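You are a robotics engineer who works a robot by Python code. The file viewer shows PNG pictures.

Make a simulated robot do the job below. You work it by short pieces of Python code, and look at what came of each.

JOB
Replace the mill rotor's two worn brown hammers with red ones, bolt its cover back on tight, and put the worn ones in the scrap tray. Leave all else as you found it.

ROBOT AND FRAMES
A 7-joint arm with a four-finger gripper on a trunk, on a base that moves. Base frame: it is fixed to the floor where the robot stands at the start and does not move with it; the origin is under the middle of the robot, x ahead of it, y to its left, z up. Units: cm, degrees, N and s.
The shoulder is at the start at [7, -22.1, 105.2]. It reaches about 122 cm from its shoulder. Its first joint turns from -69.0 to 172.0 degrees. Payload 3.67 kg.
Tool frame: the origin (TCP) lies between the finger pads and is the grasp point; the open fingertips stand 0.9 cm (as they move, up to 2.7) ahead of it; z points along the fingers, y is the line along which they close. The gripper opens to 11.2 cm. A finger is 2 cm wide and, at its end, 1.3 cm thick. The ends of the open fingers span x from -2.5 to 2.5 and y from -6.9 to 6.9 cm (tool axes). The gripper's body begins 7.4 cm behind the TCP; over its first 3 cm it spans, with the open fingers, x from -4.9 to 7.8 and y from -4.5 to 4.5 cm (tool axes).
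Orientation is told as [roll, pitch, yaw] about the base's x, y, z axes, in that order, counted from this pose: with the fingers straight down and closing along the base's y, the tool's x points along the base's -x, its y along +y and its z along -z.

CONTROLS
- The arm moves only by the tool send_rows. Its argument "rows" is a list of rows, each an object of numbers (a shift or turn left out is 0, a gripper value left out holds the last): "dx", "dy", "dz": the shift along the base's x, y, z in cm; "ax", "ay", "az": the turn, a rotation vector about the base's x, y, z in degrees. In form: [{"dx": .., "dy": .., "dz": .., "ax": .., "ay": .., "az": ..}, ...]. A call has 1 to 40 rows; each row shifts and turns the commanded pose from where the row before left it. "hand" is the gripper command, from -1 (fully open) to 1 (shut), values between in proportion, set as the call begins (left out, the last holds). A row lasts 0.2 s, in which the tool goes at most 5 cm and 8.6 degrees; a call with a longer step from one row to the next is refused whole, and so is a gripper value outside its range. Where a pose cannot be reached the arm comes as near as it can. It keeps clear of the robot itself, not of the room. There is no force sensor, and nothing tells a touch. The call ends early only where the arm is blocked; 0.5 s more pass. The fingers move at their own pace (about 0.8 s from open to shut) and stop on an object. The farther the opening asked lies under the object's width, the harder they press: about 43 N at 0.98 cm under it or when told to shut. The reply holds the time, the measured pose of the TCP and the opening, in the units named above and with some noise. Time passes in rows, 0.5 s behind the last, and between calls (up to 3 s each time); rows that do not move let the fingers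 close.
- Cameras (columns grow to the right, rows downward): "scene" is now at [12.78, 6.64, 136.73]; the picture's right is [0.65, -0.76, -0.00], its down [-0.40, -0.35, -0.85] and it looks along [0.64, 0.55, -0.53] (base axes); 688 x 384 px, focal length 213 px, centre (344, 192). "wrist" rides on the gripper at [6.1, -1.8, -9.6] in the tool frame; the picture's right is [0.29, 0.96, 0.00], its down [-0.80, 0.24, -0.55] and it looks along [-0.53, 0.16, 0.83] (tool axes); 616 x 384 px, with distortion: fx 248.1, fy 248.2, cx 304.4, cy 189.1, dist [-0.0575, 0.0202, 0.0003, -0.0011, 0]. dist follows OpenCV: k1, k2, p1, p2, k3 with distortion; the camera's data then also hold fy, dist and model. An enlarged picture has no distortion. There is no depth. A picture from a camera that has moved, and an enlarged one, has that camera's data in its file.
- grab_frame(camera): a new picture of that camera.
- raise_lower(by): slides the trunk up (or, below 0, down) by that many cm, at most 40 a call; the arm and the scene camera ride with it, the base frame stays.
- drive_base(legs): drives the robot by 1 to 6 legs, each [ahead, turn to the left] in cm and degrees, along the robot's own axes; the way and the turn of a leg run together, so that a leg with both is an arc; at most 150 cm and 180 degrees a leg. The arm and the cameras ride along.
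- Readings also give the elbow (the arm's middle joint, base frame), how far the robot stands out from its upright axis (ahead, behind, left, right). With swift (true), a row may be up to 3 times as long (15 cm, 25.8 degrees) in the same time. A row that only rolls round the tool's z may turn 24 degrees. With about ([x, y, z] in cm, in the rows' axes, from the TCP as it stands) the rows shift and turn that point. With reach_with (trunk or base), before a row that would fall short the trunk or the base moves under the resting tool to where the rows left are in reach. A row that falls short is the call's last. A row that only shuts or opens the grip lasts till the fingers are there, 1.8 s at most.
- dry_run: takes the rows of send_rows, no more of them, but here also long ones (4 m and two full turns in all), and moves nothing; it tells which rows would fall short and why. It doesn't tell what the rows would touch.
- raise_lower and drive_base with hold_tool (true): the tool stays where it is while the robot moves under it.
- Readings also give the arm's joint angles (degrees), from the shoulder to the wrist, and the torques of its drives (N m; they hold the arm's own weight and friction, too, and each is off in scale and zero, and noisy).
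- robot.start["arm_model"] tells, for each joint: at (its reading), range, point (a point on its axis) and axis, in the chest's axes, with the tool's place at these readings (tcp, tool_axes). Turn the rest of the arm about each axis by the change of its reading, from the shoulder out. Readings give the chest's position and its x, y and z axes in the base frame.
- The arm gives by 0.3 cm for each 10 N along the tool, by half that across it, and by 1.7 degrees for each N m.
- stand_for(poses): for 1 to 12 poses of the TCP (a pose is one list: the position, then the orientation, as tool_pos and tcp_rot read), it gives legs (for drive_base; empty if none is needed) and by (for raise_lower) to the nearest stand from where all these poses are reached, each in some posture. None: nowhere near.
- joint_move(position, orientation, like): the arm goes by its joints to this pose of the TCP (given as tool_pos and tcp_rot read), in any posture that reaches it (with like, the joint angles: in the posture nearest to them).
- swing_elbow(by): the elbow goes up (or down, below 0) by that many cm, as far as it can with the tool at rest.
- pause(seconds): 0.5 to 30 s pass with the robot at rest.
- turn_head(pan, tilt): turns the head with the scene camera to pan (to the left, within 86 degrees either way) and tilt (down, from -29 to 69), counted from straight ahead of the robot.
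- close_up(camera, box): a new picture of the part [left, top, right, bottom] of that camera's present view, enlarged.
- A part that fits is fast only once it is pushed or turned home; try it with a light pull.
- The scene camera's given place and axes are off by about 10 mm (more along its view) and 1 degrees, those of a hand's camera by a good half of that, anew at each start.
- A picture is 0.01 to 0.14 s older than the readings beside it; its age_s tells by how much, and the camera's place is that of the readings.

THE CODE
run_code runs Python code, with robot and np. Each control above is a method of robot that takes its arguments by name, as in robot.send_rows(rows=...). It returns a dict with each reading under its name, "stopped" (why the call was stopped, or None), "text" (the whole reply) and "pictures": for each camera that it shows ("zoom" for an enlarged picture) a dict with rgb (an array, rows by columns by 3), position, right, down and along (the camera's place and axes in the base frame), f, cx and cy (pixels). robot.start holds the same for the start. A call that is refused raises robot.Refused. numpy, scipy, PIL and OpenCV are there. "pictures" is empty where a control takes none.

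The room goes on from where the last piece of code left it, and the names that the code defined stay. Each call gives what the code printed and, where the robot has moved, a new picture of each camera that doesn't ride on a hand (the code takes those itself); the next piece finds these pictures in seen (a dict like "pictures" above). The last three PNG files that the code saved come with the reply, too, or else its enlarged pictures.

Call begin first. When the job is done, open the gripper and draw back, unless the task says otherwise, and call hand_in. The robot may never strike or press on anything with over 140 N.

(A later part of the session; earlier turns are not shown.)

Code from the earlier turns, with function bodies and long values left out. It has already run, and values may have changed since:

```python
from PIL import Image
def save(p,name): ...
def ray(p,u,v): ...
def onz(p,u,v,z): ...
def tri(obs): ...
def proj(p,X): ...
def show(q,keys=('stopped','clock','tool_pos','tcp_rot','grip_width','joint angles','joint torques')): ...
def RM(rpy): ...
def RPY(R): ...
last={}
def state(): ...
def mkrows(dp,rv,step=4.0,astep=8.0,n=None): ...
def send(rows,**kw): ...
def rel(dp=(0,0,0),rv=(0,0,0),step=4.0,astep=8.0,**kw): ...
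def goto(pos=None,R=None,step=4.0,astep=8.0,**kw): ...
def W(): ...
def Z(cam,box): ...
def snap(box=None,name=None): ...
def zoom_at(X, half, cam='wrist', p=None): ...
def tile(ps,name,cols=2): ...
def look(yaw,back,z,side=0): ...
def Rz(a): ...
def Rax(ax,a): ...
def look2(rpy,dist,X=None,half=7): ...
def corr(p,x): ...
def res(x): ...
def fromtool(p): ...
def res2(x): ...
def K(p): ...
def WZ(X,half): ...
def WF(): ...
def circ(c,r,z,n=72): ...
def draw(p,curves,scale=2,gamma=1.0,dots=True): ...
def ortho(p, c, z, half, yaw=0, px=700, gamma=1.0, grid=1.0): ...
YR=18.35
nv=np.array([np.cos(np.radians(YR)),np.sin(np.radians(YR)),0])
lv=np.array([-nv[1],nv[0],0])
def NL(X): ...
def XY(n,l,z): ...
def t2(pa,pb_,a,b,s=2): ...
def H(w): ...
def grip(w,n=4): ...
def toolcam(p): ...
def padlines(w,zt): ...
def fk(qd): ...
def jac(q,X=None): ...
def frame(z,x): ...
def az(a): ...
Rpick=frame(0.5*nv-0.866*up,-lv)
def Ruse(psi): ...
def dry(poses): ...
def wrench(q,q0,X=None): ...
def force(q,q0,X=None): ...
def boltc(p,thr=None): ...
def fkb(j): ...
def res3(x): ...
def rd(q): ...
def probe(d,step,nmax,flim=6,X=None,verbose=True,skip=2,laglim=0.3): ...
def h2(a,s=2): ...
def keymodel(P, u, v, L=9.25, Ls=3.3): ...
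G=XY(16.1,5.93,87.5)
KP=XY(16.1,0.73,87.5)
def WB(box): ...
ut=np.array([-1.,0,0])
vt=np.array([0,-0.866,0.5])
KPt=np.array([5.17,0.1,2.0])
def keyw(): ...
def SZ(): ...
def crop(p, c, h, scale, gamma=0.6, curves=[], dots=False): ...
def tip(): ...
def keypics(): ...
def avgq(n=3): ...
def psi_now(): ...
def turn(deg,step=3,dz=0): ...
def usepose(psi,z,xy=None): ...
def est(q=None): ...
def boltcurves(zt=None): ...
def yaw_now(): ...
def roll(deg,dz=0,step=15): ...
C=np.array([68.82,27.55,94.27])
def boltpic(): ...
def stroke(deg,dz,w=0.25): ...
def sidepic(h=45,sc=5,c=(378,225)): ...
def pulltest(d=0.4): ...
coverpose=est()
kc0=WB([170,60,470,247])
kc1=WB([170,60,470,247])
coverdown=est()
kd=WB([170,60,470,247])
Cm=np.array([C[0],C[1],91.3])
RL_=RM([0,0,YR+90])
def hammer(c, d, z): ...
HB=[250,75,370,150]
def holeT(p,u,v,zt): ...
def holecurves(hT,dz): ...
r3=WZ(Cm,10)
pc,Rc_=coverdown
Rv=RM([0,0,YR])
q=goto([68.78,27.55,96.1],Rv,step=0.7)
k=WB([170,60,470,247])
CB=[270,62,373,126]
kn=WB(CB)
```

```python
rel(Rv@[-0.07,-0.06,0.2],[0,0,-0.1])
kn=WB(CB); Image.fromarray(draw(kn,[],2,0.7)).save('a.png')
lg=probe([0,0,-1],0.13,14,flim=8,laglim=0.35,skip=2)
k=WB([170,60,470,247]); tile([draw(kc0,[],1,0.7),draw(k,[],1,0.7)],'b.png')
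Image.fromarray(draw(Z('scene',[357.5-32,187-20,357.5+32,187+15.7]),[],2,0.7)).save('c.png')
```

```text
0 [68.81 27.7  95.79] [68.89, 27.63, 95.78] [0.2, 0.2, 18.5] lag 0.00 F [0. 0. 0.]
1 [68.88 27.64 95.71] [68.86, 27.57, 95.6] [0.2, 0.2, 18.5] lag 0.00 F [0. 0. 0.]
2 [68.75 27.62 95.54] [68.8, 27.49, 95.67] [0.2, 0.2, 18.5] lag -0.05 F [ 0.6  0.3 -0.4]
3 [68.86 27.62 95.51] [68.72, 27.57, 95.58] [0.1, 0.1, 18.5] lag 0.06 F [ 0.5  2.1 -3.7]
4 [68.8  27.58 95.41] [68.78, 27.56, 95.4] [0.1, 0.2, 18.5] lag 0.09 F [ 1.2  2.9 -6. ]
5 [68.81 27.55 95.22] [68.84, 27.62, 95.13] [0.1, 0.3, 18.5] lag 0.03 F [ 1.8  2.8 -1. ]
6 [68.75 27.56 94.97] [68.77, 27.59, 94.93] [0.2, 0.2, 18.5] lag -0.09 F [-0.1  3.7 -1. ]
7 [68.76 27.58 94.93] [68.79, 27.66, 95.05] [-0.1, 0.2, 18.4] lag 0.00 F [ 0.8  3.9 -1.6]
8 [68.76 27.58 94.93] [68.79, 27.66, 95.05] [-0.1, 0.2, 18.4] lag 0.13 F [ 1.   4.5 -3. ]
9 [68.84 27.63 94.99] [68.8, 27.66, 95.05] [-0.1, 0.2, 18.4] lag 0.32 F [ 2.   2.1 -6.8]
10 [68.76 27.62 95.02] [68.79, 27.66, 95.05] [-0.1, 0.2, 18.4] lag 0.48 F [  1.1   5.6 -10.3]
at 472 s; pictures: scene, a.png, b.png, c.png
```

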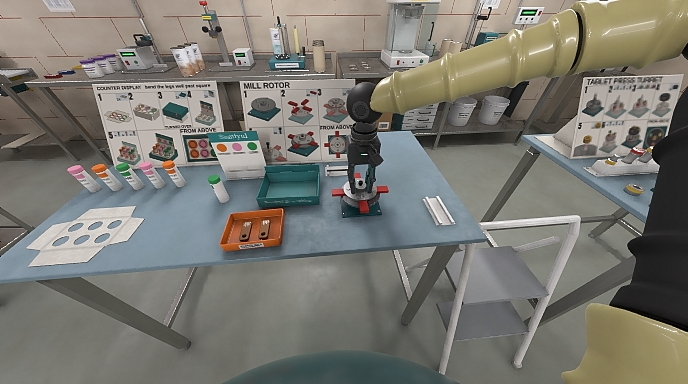

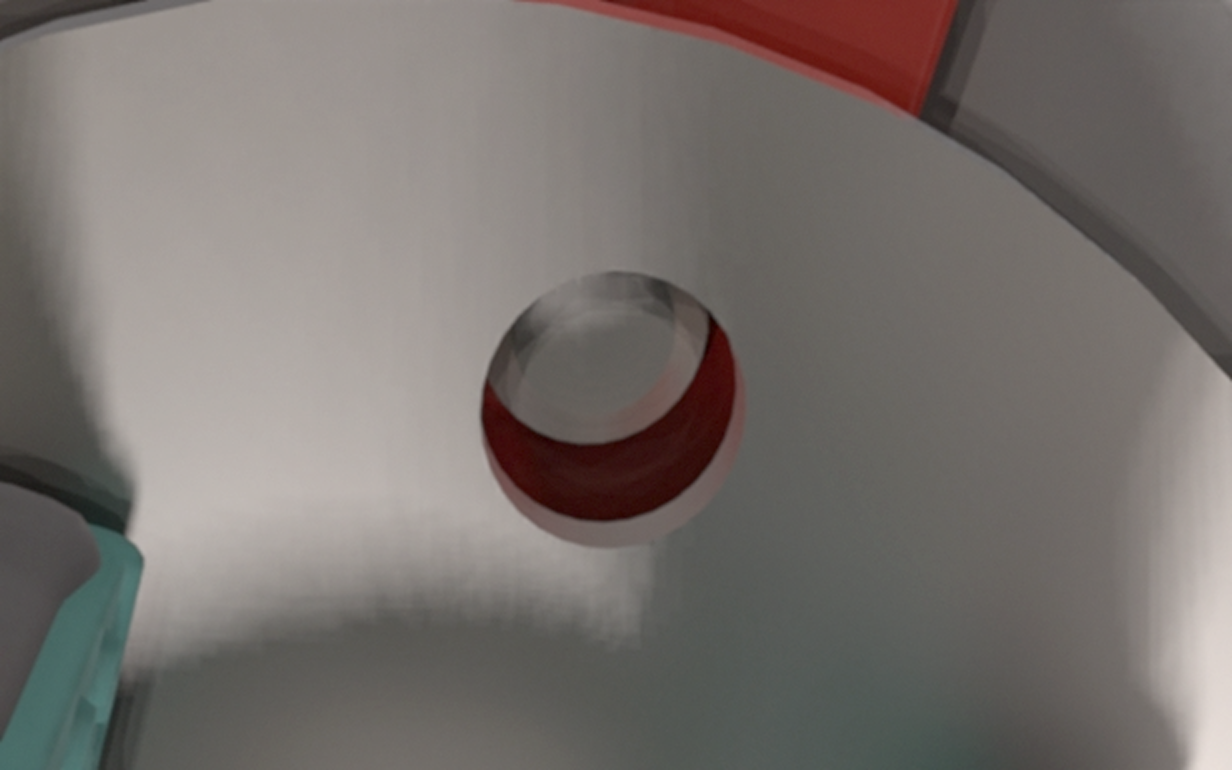

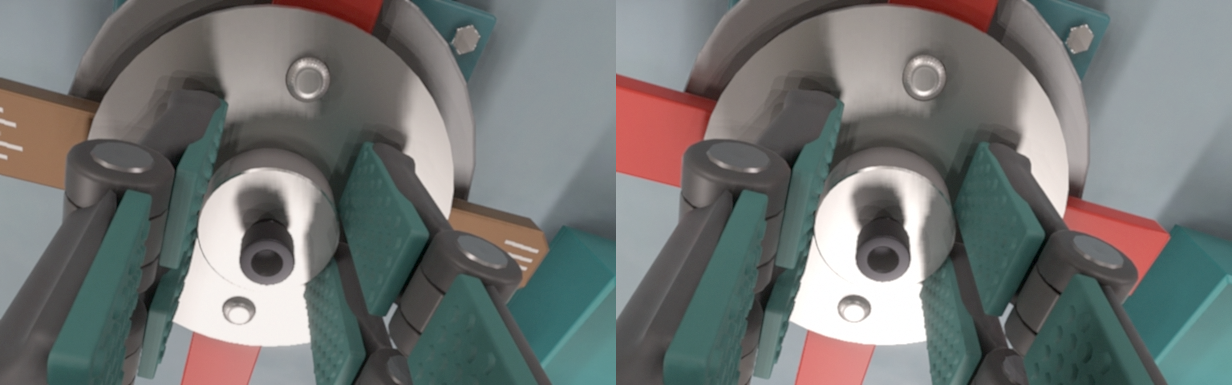

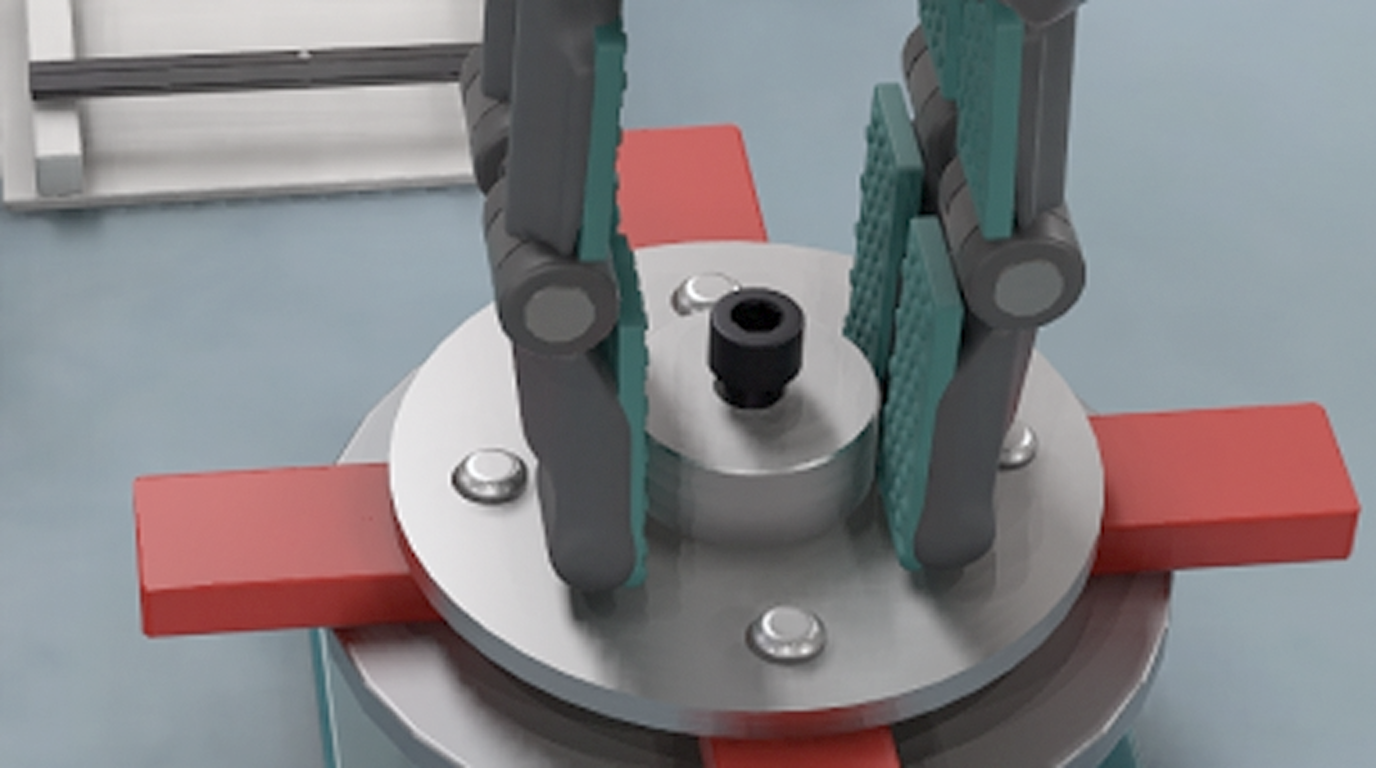

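```python
rel([0,0,0.35]); grip(4.6); rel([0,0,2.2],step=1); grip(2.2)
C=np.array([68.81,27.58,94.27])
goto([C[0],C[1],96.85],Rv); sp=[sidepic(55,4)]; pics=[boltpic()]
roll(216.6); goto([C[0],C[1],96.85],[0,0,235]); show(last)
q=grip(0.25,4); show(q); rel([0,0,-0.15]); z0=est()[0][2]
q=roll(-320,-0.11,step=12); print(z0,est()[0],yaw_now(),q['grip_width'],q['joint torques']); turned_in=320
rel([0,0,0.1]); r=pulltest(0.35)
grip(2.2); roll(103.4); sp.append(sidepic(55,4)); pics.append(boltpic())
tile(sp,'a.png'); tile([draw(p,[],1,0.5) for p in pics],'b.png')
```

```text
{'stopped': None, 'clock': 480.5, 'tool_pos': [68.72, 27.64, 96.84], 'tcp_rot': [-0.2, -0.1, -125.0], 'grip_width': 2.24, 'joint angles': [114.7, 43.0, 77.4, 117.5, -71.8, -86.1, -144.5], 'joint torques': [38.87, -2.02, 13.2, -4.32, -0.16, 0.0, -0.21]}
{'stopped': None, 'clock': 481.6, 'tool_pos': [68.77, 27.6, 96.83], 'tcp_rot': [-0.1, 0.1, -125.0], 'grip_width': 0.45, 'joint angles': [114.8, 43.1, 77.3, 117.6, -72.1, -85.9, -144.5], 'joint torques': [38.9, -3.05, 13.74, -4.9, -0.15, -0.19, -0.31]}
96.83568644724323 [68.871 27.519 96.705] -85.23984662484774 0.43 [31.03, -2.75, 7.45, -5.9, 0.47, 0.07, -0.21]
  pull: rose 0.02 / 0.00 [-4.4 -3.4 10.9]
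at 493 s; pictures: scene, a.png, b.png
```

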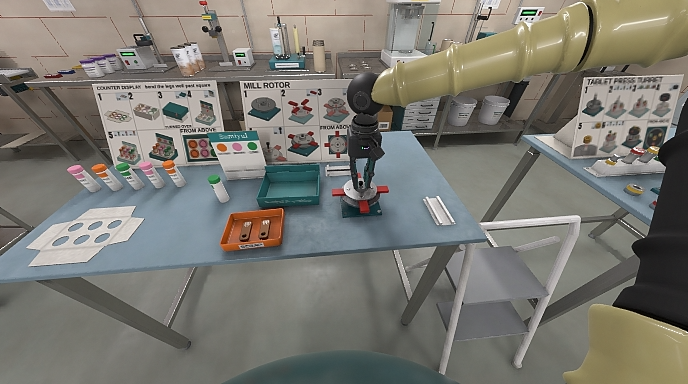

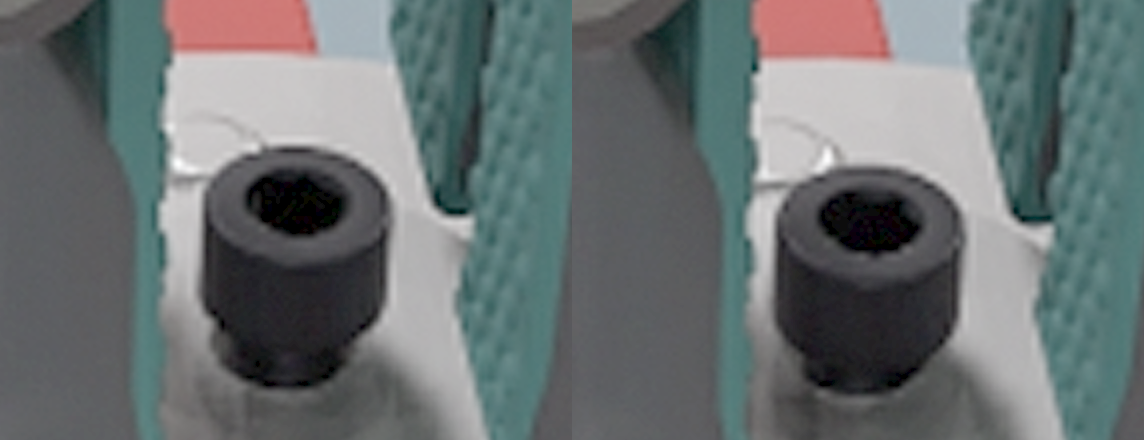

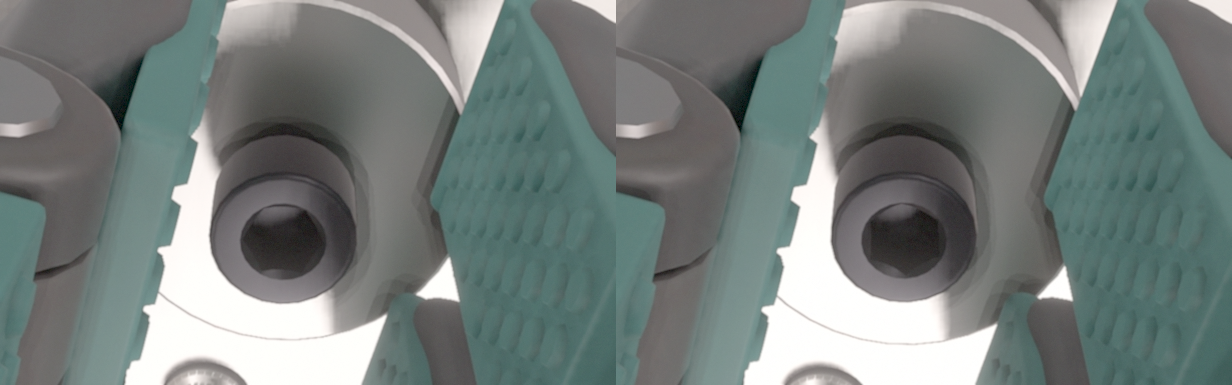

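```python
sp=[];pics=[]
for i in range(3):
    roll(216.6); goto([C[0],C[1],96.85-turned_in/360*0.125],[0,0,235])
    q=grip(0.25,4); z0=est()[0][2]
    q=roll(-320,-0.11,step=12); turned_in+=320; print(turned_in,round(z0,2),est()[0],round(yaw_now(),1),q['grip_width'],q['joint torques'])
    grip(2.2); roll(103.4); sp.append(sidepic(55,4)); pics.append(boltpic())
tile(sp,'a.png'); tile([draw(p,[],1,0.5) for p in pics],'b.png')
```

```text
640 96.67 [68.819 27.499 96.576] -85.2 0.44 [33.01, -2.13, 6.7, -6.8, 0.0, -1.1, -0.44]
960 96.61 [68.841 27.552 96.571] -85.2 0.48 [36.68, -3.7, 10.8, -7.63, 0.38, 0.48, -0.35]
1280 96.53 [68.922 27.491 96.419] -85.4 0.41 [35.56, -2.11, 7.4, -9.28, -0.83, 0.07, -0.47]
at 535 s; pictures: scene, a.png, b.png
```

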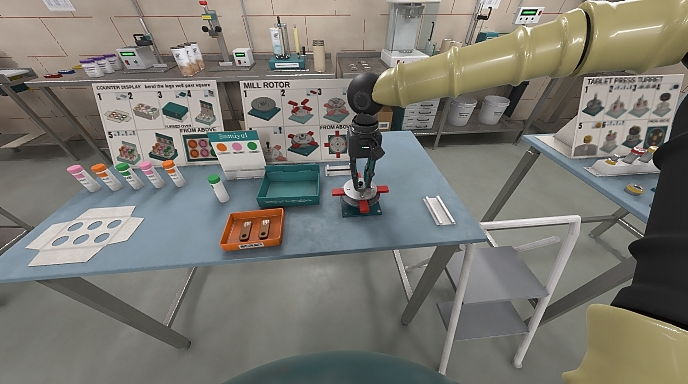

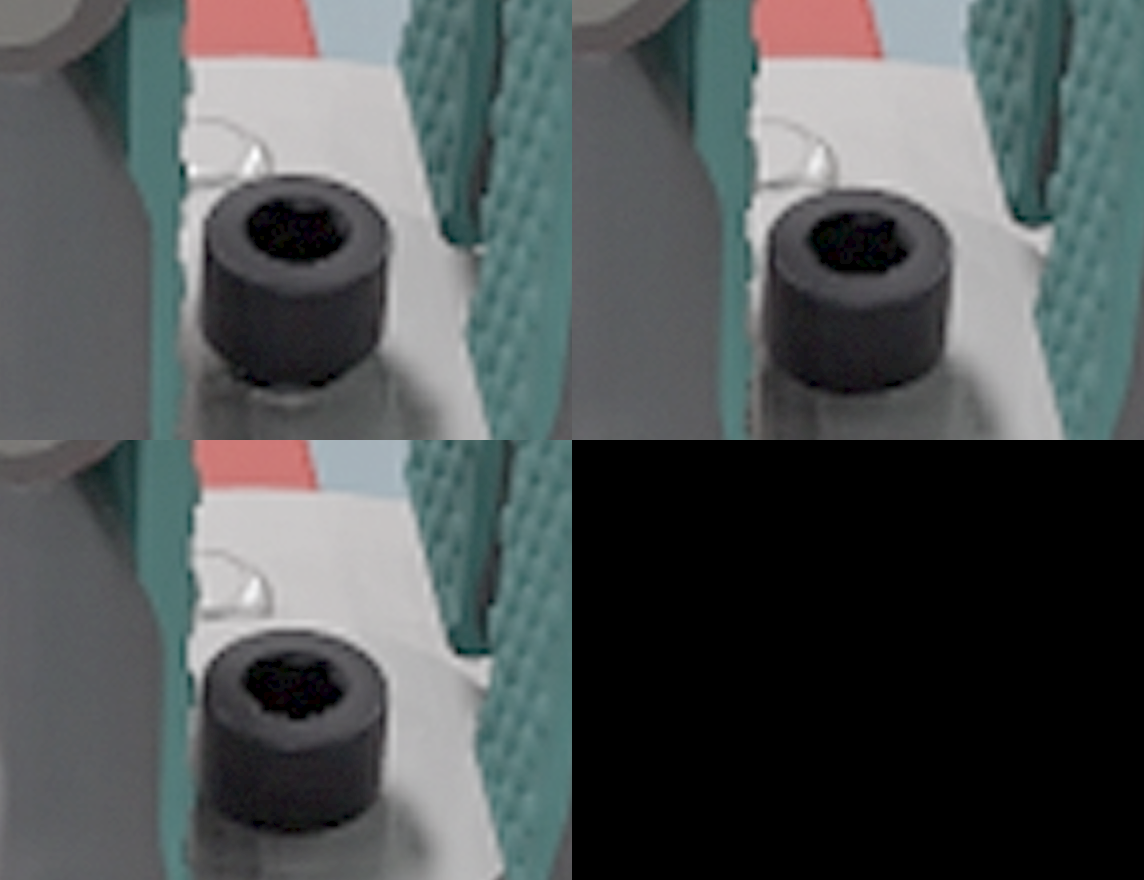

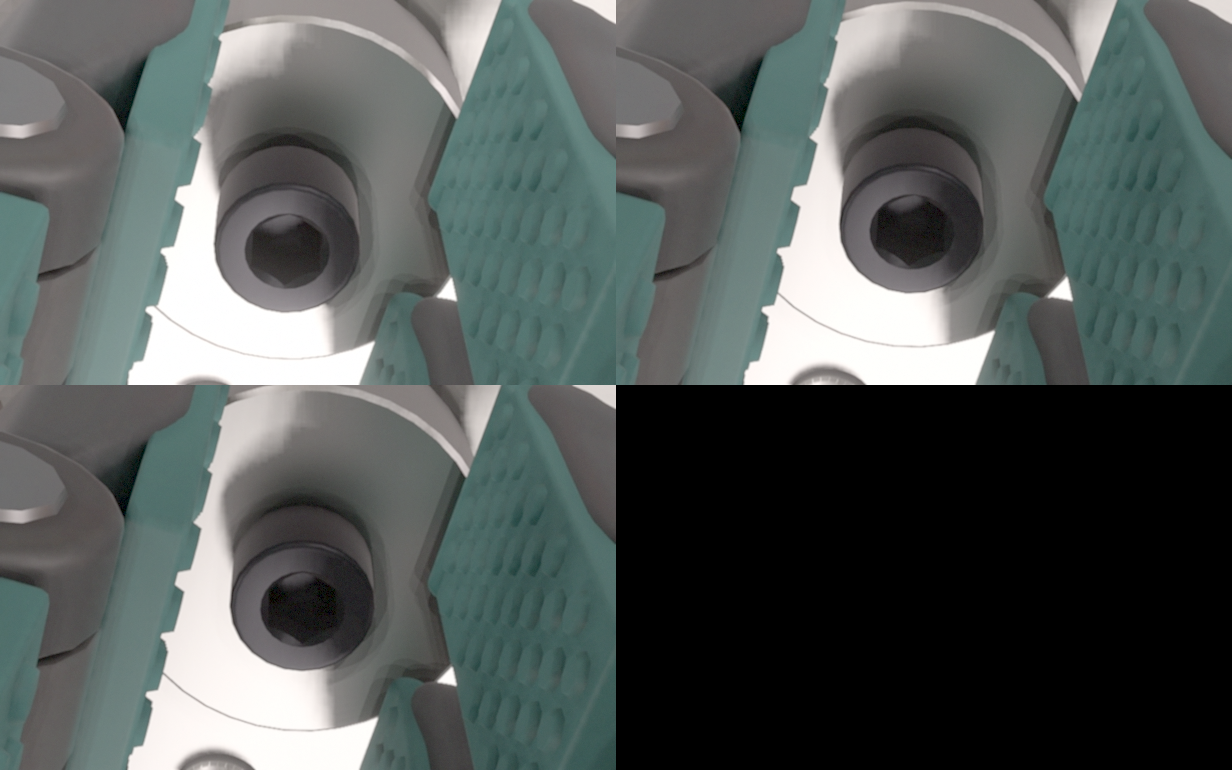

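```python
def sockpic(zt=94.3,g=0.45):
    p=boltpic(); gr=p['rgb'].astype(float).mean(2)
    return ortho(p,C,zt,0.9,0,420,g,0)
goto([C[0],C[1],96.4],[0,0,-60]); so=[sockpic()]
roll(270); goto([C[0],C[1],96.35],[0,0,210]); q=grip(0.25,4); y0=yaw_now(); cmd=0
for i in range(18):
    q=roll(-15,-0.004,step=5); cmd-=15
    print(cmd,'lag %.1f'%((yaw_now()-y0-cmd+180)%360-180),q['grip_width'],q['joint torques'][4:],est()[0].round(2))
grip(2.2); so.append(sockpic()); roll(78.35); sp=[sidepic(55,4)]
tile(so,'a.png'); tile(sp,'b.png',1)
```

```text
-15 lag -0.1 0.42 [0.87, 0.08, -0.27] [68.79 27.61 96.37]
-30 lag -0.1 0.42 [0.36, -0.46, -0.27] [68.73 27.57 96.38]
-45 lag 0.3 0.42 [0.49, 0.18, -0.31] [68.81 27.55 96.39]
-60 lag -0.1 0.42 [0.85, -1.19, -0.31] [68.76 27.54 96.4 ]
-75 lag -0.1 0.42 [1.04, -0.13, -0.37] [68.78 27.61 96.44]
-90 lag 0.0 0.42 [1.12, -0.37, -0.22] [68.77 27.54 96.44]
-105 lag 0.1 0.42 [0.87, -1.24, -0.36] [68.78 27.57 96.41]
-120 lag 0.0 0.42 [0.65, 0.28, -0.33] [68.81 27.62 96.36]
-135 lag -0.0 0.42 [0.56, 0.1, -0.2] [68.79 27.6  96.36]
-150 lag -0.2 0.42 [0.52, 0.22, -0.55] [68.79 27.59 96.32]
-165 lag -0.2 0.42 [0.54, 0.68, -0.42] [68.86 27.55 96.42]
-180 lag -0.1 0.42 [0.74, -0.04, -0.19] [68.89 27.57 96.41]
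-195 lag 0.1 0.42 [0.45, 0.41, -0.25] [68.87 27.58 96.4 ]
-210 lag 0.0 0.52 [1.07, -0.32, -0.13] [68.82 27.58 96.41]
-225 lag 0.1 0.62 [1.2, -0.45, -0.11] [68.81 27.53 96.39]
-240 lag 0.1 0.62 [1.22, 0.0, -0.18] [68.78 27.6  96.4 ]
-255 lag 0.2 0.66 [0.81, 0.45, 0.04] [68.8  27.54 96.4 ]
-270 lag 0.2 0.66 [0.64, 0.01, -0.06] [68.85 27.54 96.43]
at 562 s; pictures: scene, a.png, b.png
```

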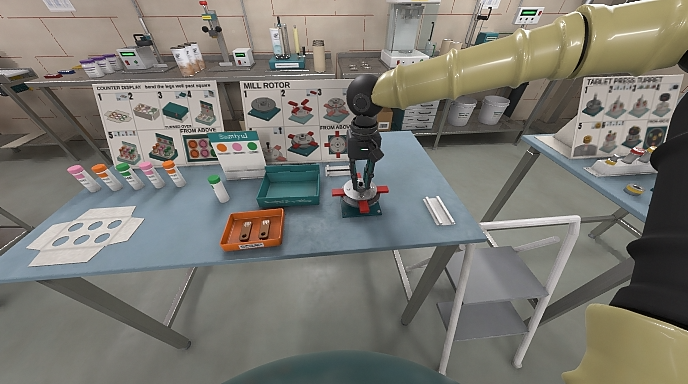

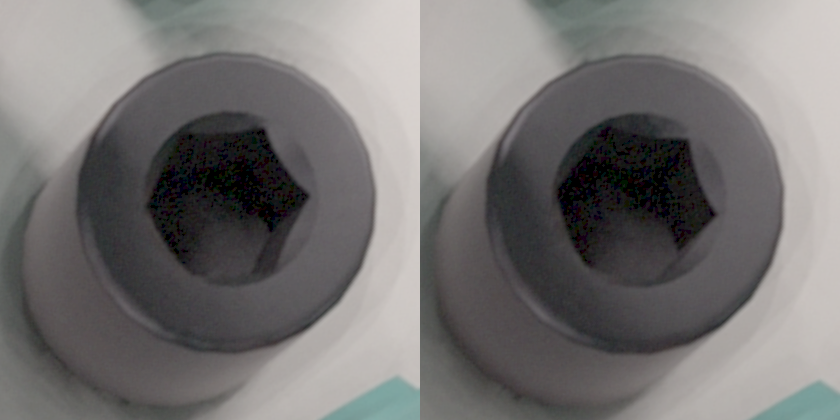

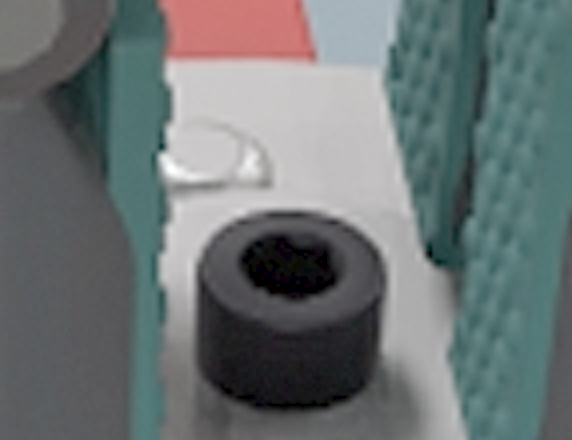

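```python
rel([0,0,8],step=2); grip(1.3)
goto(G+[0,0,16]-Rpick[:,2]*2,Rpick,astep=7)
goto(G-Rpick[:,2]*8,Rpick); goto(G-Rpick[:,2]*4.5,Rpick,step=2); goto(G-Rpick[:,2]*3.1,Rpick,step=1); show(last); p,R=est(); print(p,R.T@(G-p))
k3b=WB([215,20,415,145]); Image.fromarray(draw(k3b,keymodel(KP,lv,nv),2,0.7,False)).save('a.png')
```

```text
{'stopped': None, 'clock': 570.4, 'tool_pos': [80.78, 37.64, 90.17], 'tcp_rot': [-30.2, 0.1, 108.5], 'grip_width': 1.29, 'joint angles': [120.3, 30.5, 58.0, 113.1, -103.6, -61.0, -3.9], 'joint torques': [43.22, -0.81, 12.89, -4.58, -0.73, 0.12, -0.28]}
[80.721 37.704 90.115] [-0.021 -0.07   3.066]
at 570 s; pictures: scene, a.png
```

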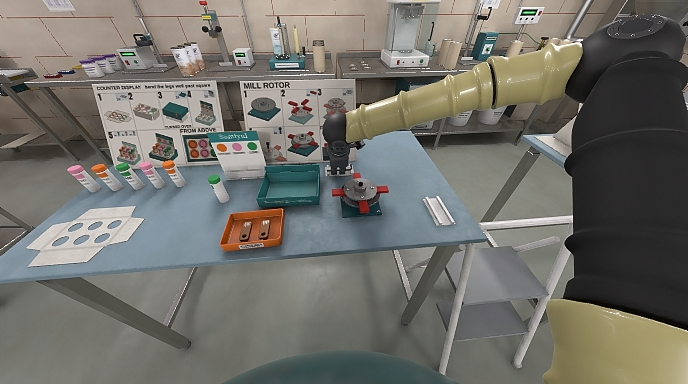

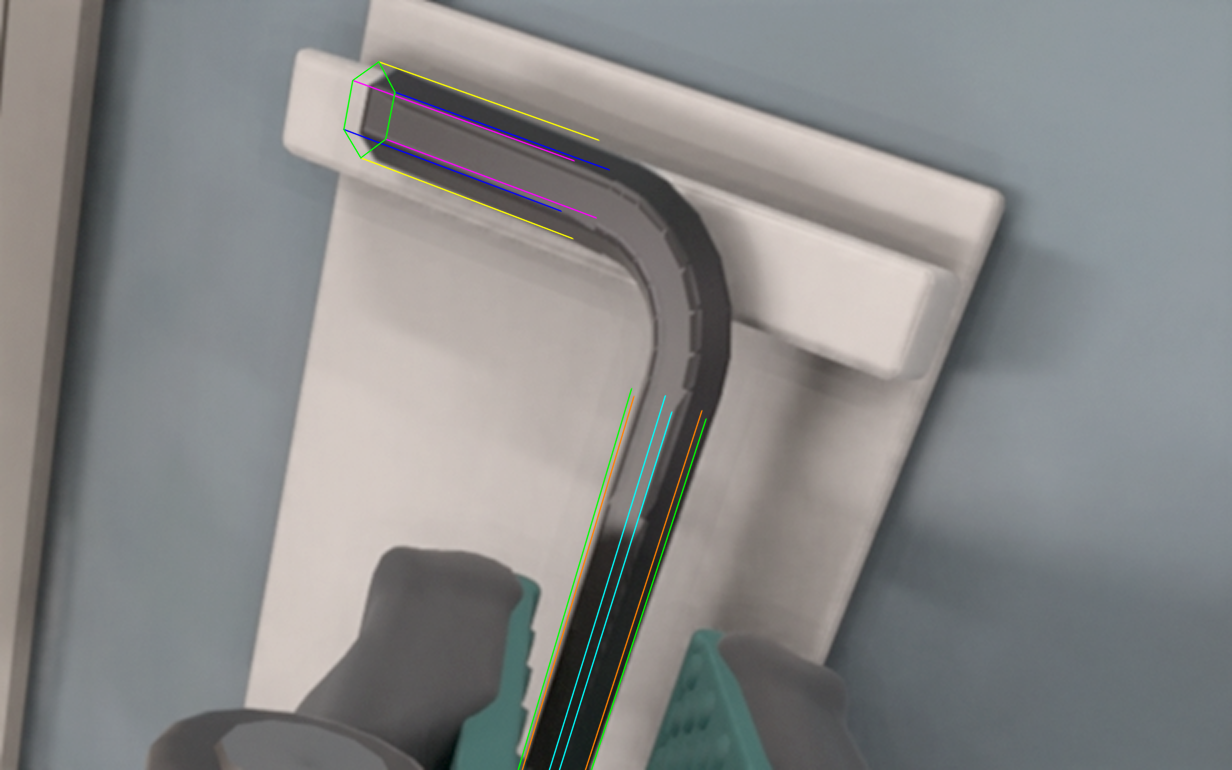

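```python
rel(Rpick[:,2]*0.6); grip(0.95)
lg=probe(Rpick[:,2],0.1,8,flim=4,laglim=0.16)
p,R=est(); print(R.T@(G-p))
q=grip(0.7,2); q=grip(0,4); show(q); pickpose2=est(); print(pickpose2[0])
k4b=WB([215,20,415,145]); Image.fromarray(draw(k4b,keymodel(KP,lv,nv),2,0.7,False)).save('a.png')
q=rel([0,0,1.5],step=0.5); q=rel([0,0,6],step=2); show(q)
k5b=WB([215,20,415,145]); Image.fromarray(draw(toolcam(k5b),keymodel(KPt,ut,vt),2,0.7,False)).save('b.png')
```

```text
0 [81.05 37.87 89.71] [81.17, 37.84, 89.61] [-30.2, 0.1, 108.4] lag 0.00 F [0. 0. 0.]
1 [81.11 37.91 89.53] [81.16, 37.8, 89.46] [-30.2, 0.1, 108.4] lag 0.00 F [0. 0. 0.]
2 [81.11 37.91 89.53] [81.16, 37.78, 89.46] [-30.3, 0.1, 108.5] lag 0.10 F [-0.2  0.1 -0.5]
3 [81.23 37.95 89.38] [81.15, 38.06, 89.39] [-30.2, 0.1, 108.5] lag 0.01 F [-0.1 -0.9 -0. ]
4 [81.26 37.96 89.4 ] [81.14, 38.04, 89.4] [-30.2, 0.0, 108.4] lag 0.11 F [ 0.8 -0.3 -0.3]
5 [81.27 37.93 89.21] [81.17, 38.03, 89.24] [-30.2, 0.0, 108.4] lag 0.05 F [-0.4 -1.7  0.9]
6 [81.28 38.   89.24] [81.26, 37.96, 89.4] [-30.2, 0.0, 108.7] lag 0.15 F [ 0.  -0.2 -1.2]
7 [81.37 38.04 89.36] [81.29, 38.01, 89.4] [-30.3, 0.1, 108.6] lag 0.31 F [ 1.8  2.5 -4.7]
[0.092 0.176 2.053]
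{'stopped': None, 'clock': 577.3, 'tool_pos': [81.42, 38.01, 89.21], 'tcp_rot': [-29.9, -0.1, 108.5], 'grip_width': 0.65, 'joint angles': [119.6, 29.9, 57.6, 111.9, -103.7, -60.1, -4.2], 'joint torques': [41.08, -0.77, 11.51, -5.04, -0.4, -0.28, -0.34]}
[81.404 38.171 89.258]
{'stopped': None, 'clock': 579.3, 'tool_pos': [81.5, 38.01, 96.47], 'tcp_rot': [-29.7, 0.0, 108.6], 'grip_width': 0.65, 'joint angles': [123.8, 31.0, 60.8, 110.7, -96.8, -63.5, -9.6], 'joint torques': [43.17, -1.58, 12.96, -5.74, -0.64, 0.1, -0.2]}
at 579 s; pictures: scene, a.png, b.png
```

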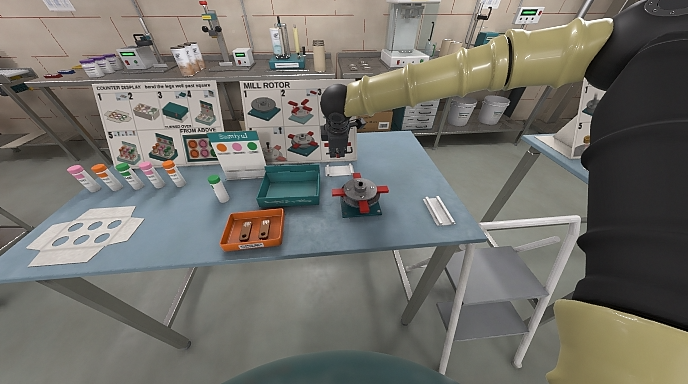

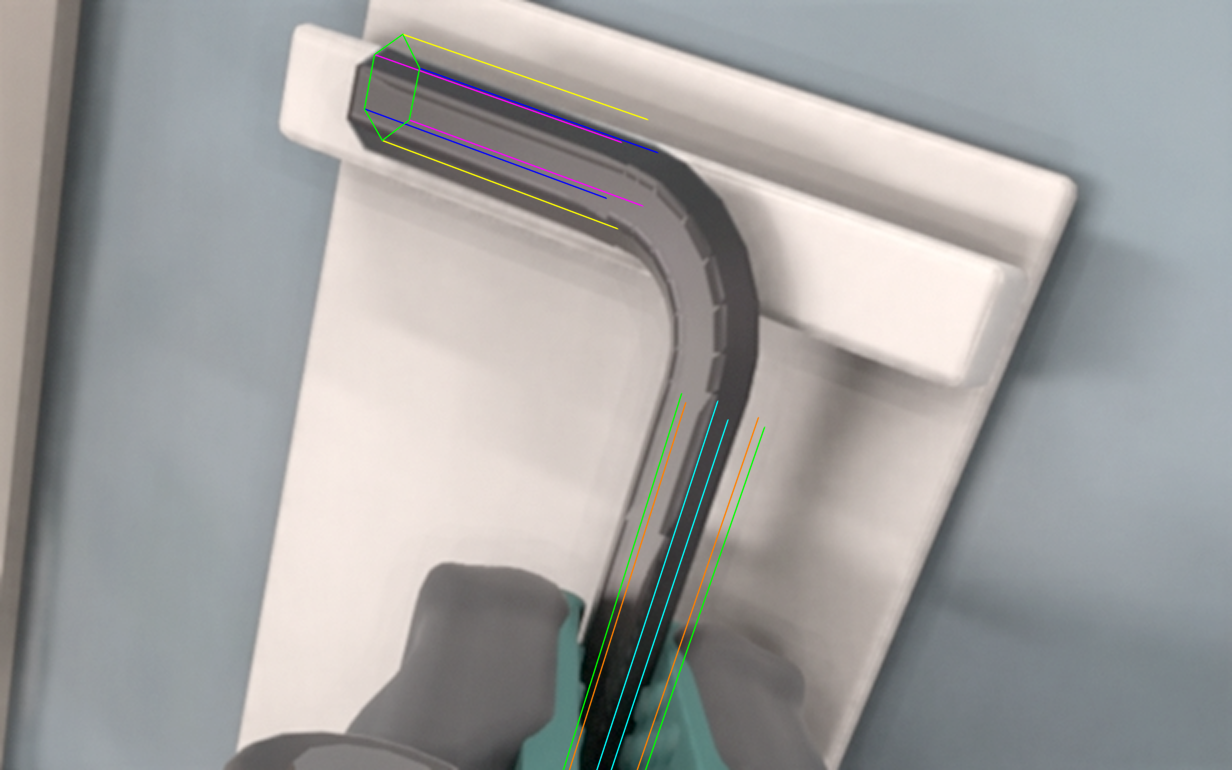

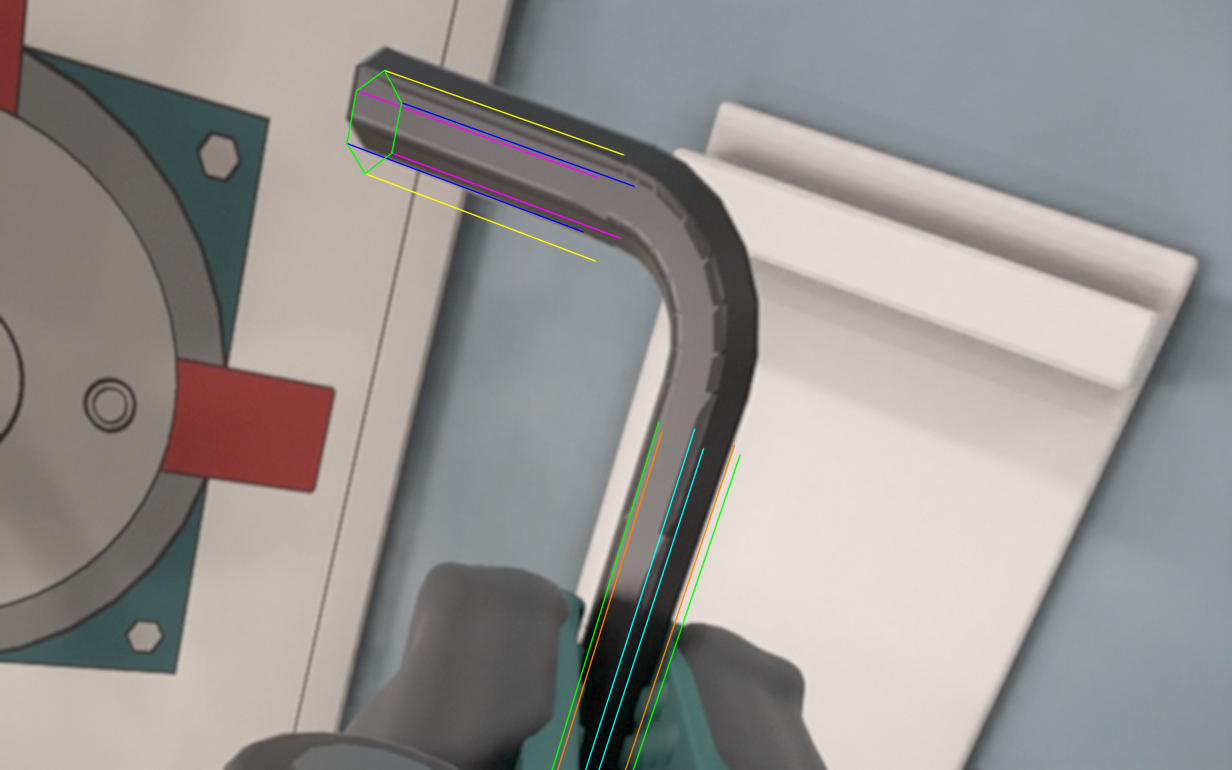

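```python
KPt=np.array([5.32,0.1,1.97]); tipT=KPt+vt*3.3
q=rel([0,0,8]); TX=[68.85,27.69]
q=goto(*usepose(111.6,104,TX),astep=6)
q=goto(*usepose(111.6,96.2,TX),step=2); q=goto(*usepose(111.6,95.2,TX),step=1); q=goto(*usepose(111.6,94.7,TX),step=1); rd(robot.pause(seconds=0.5)); show(q)
print(tip(),psi_now()%360); keypics()
```

```text
{'stopped': None, 'clock': 587.3, 'tool_pos': [74.5, 28.17, 98.99], 'tcp_rot': [59.7, 0.0, 21.5], 'grip_width': 0.65, 'joint angles': [109.9, 59.4, 70.9, 111.2, -28.3, -47.7, 22.8], 'joint torques': [35.59, -4.34, 15.0, -1.91, 0.68, 0.84, -0.16]}
[68.921 27.764 94.767] 111.53070175888146
at 588 s; pictures: scene, b.png, a.png
```

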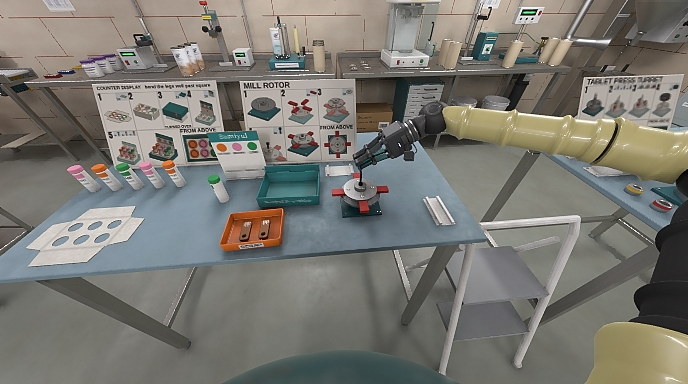

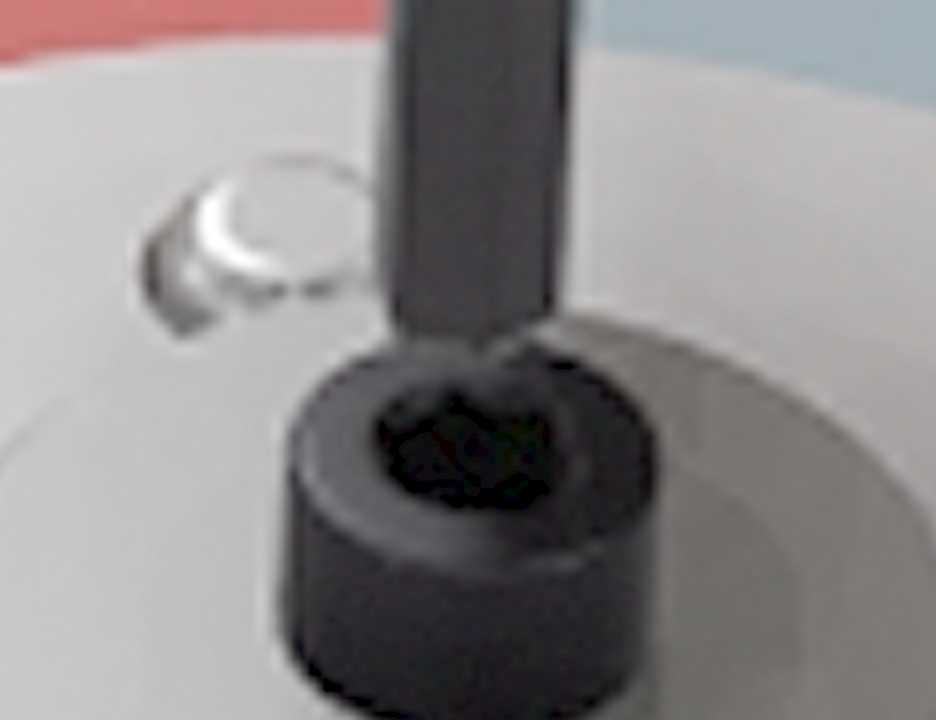

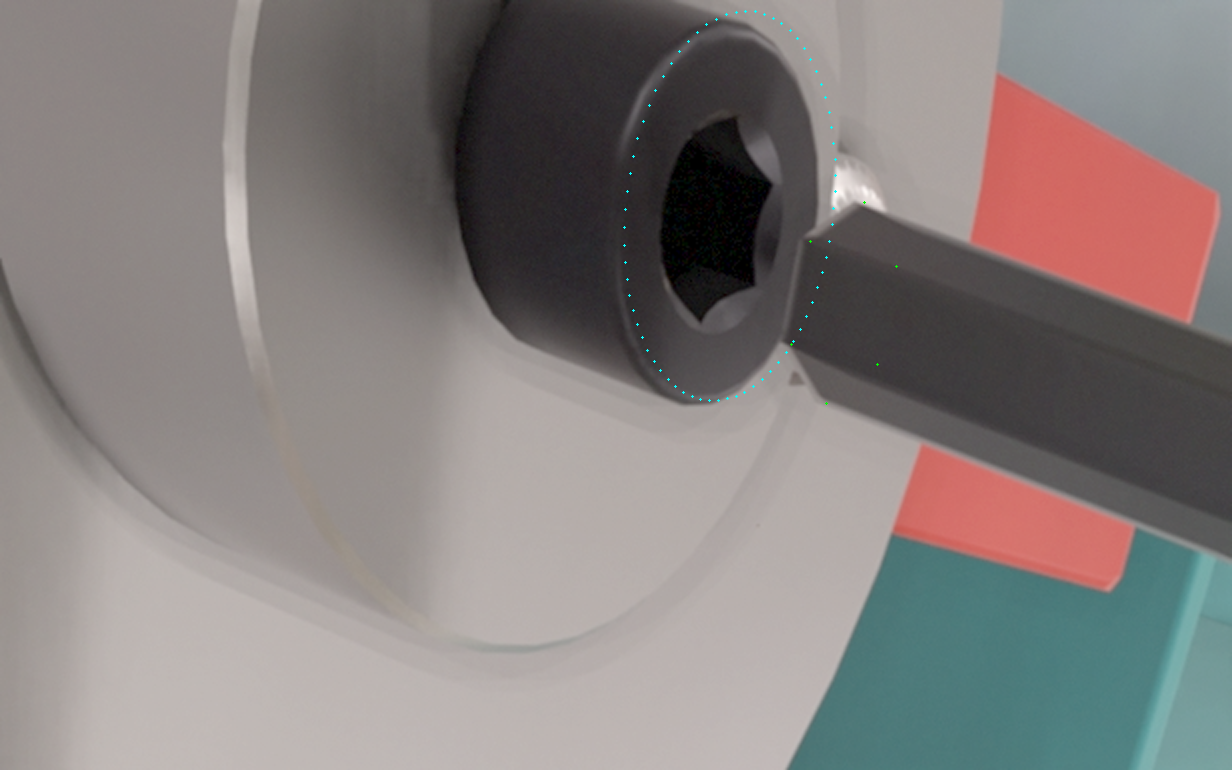

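```python
rel([-0.104,-0.077,-0.08]); rd(robot.pause(seconds=0.5)); print(tip())
lg=probe([0,0,-1],0.12,11,flim=6,X=tipT,laglim=0.28)
print(tip()); keypics()
```

```text
[68.754 27.683 94.668]
0 [74.28 28.04 98.74] [74.39, 28.08, 98.68] [59.7, 0.0, 21.5] lag 0.00 F [0. 0. 0.]
1 [74.31 27.96 98.65] [74.38, 27.96, 98.57] [59.7, 0.0, 21.5] lag 0.00 F [0. 0. 0.]
2 [74.36 28.07 98.46] [74.31, 28.04, 98.46] [59.7, 0.0, 21.5] lag -0.08 F [-0.9  0.6 -1. ]
3 [74.32 28.04 98.35] [74.33, 28.08, 98.43] [59.7, 0.0, 21.5] lag -0.07 F [-0.1  1.4 -1.8]
4 [74.38 27.99 98.39] [74.33, 28.02, 98.33] [59.8, 0.1, 21.5] lag 0.09 F [-2.4 -0.5 -3.3]
5 [74.34 28.03 98.16] [74.48, 27.92, 98.2] [59.7, 0.0, 21.7] lag -0.01 F [-2.3 -1.4 -1.2]
6 [74.38 28.05 98.16] [74.32, 28.09, 98.21] [59.7, -0.1, 21.7] lag 0.11 F [-3.2 -0.5 -1.3]
7 [74.38 28.05 98.16] [74.32, 28.09, 98.21] [59.7, -0.1, 21.7] lag 0.23 F [-2.4 -0.9 -1.1]
8 [74.38 28.04 97.98] [74.33, 27.9, 97.89] [59.7, 0.0, 21.7] lag 0.17 F [-3.  -1.2 -3.3]
9 [74.42 28.06 97.84] [74.36, 27.91, 97.85] [59.8, 0.3, 21.5] lag 0.14 F [-2.2 -0.2 -5.8]
10 [74.46 28.03 97.78] [74.4, 27.99, 97.84] [60.0, 0.6, 21.7] lag 0.21 F [-2.4  1.2 -9.1]
[68.825 27.675 93.64 ]
at 594 s; pictures: scene, b.png, a.png
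```

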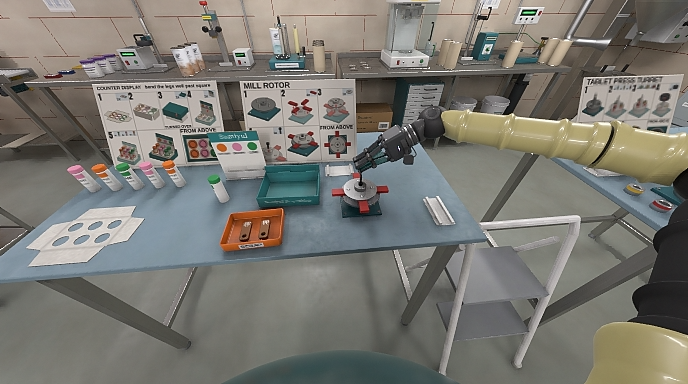

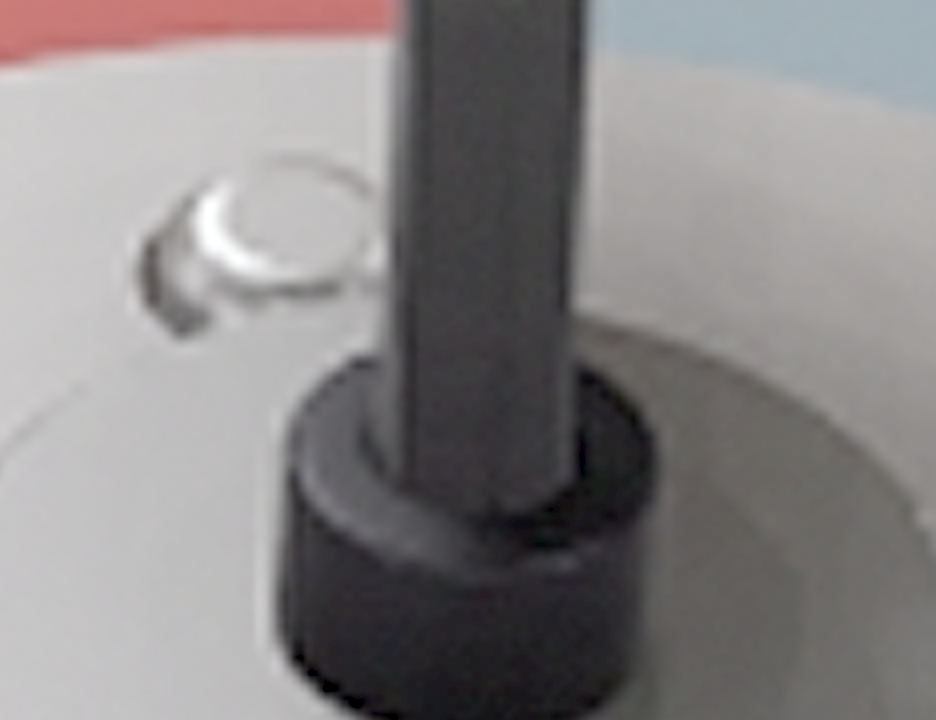

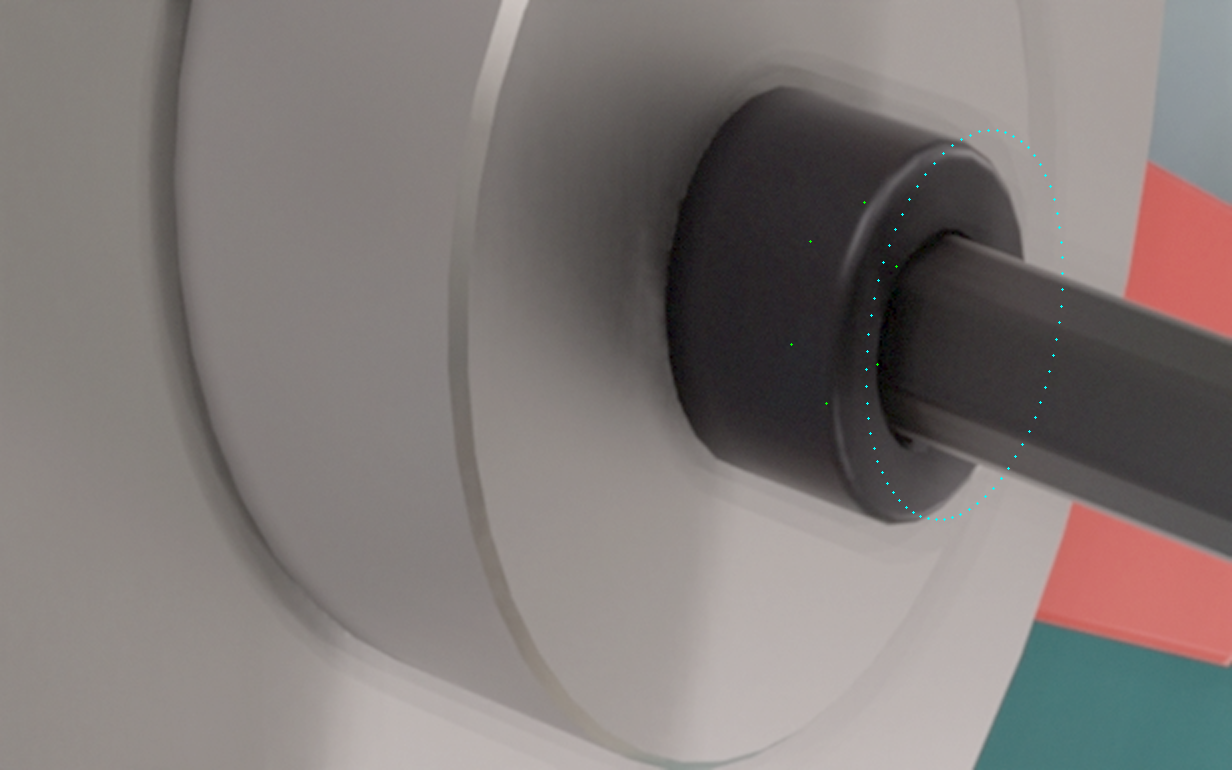

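```python
rel([0,0,0.12]); qa=avgq(); ps0=psi_now(); cmd=0; kk0=WB([215,20,415,145]); print(ps0%360,qa['joint torques'])
def tstep(d):
    global cmd
    turn(d); cmd+=d; q=avgq(2); w=wrench(q,qa,tip()); got=(psi_now()-ps0+180)%360-180
    print(cmd,'got %.1f lag %.1f'%(got,got-cmd),tip().round(2),q['tcp_rot'],q['grip_width'],w.round(2),(q['joint torques']-qa['joint torques']).round(2))
    return got-cmd
for i in range(8):
    if tstep(-1.5)>1.2: break
keypics()
k8=WB([215,20,415,145]); Image.fromarray(draw(toolcam(k8),keymodel(KPt,ut,vt),2,0.7,False)).save('c.png')
```

```text
111.61697457497164 [31.377 -5.343 11.267 -0.823  0.05  -0.78  -0.47 ]
-1.5 got -1.0 lag 0.5 [68.81 27.66 93.74] [60.1, 0.1, 20.6] 0.65 [ 0.02  0.6   0.86  0.34 -0.17 -0.25] [ 0.67  0.12  0.99 -0.33  0.1   0.55 -0.  ]
-3.0 got -2.7 lag 0.3 [68.81 27.63 93.75] [60.0, 0.3, 18.9] 0.65 [ 0.81  1.4  -0.49  0.53  0.35  0.68] [-0.59 -0.79  0.62  0.29  0.11 -0.07 -0.03]
-4.5 got -4.2 lag 0.3 [68.79 27.64 93.7 ] [60.2, 0.5, 17.5] 0.65 [ 0.54  1.35 -0.73  0.98  0.33  0.35] [-0.69 -0.37  0.87  0.11  0.19  0.34  0.09]
-6.0 got -5.5 lag 0.5 [68.74 27.69 93.69] [60.0, -0.1, 16.1] 0.65 [ 2.36  3.12 -0.17  0.82  0.84  1.09] [-0.8  -1.27  1.35 -0.14  0.38  0.18  0.3 ]
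-7.5 got -7.0 lag 0.5 [68.81 27.66 93.75] [60.1, -0.3, 14.5] 0.65 [-0.33  1.87 -1.62  0.89  0.42  0.14] [-1.39 -0.63  0.29  0.59  0.24  0.28  0.35]
-9.0 got -8.7 lag 0.3 [68.86 27.68 93.73] [60.0, -0.2, 12.9] 0.65 [1.38 2.45 0.04 0.87 0.66 0.4 ] [-0.61 -0.55  1.31 -0.28  0.43  0.52  0.57]
-10.5 got -10.1 lag 0.4 [68.79 27.68 93.69] [60.1, -0.1, 11.5] 0.65 [ 2.56  2.88 -4.16  1.14  1.35  1.51] [-3.52 -1.4  -0.77  0.47  0.13 -0.47  0.47]
-12.0 got -11.4 lag 0.6 [68.87 27.67 93.77] [60.0, -0.2, 10.2] 0.65 [ 3.32  4.8  -1.64  0.72  0.93  0.8 ] [-1.51 -1.45  0.56 -0.76  0.26  0.66  0.55]
at 608 s; pictures: scene, b.png, a.png, c.png
```

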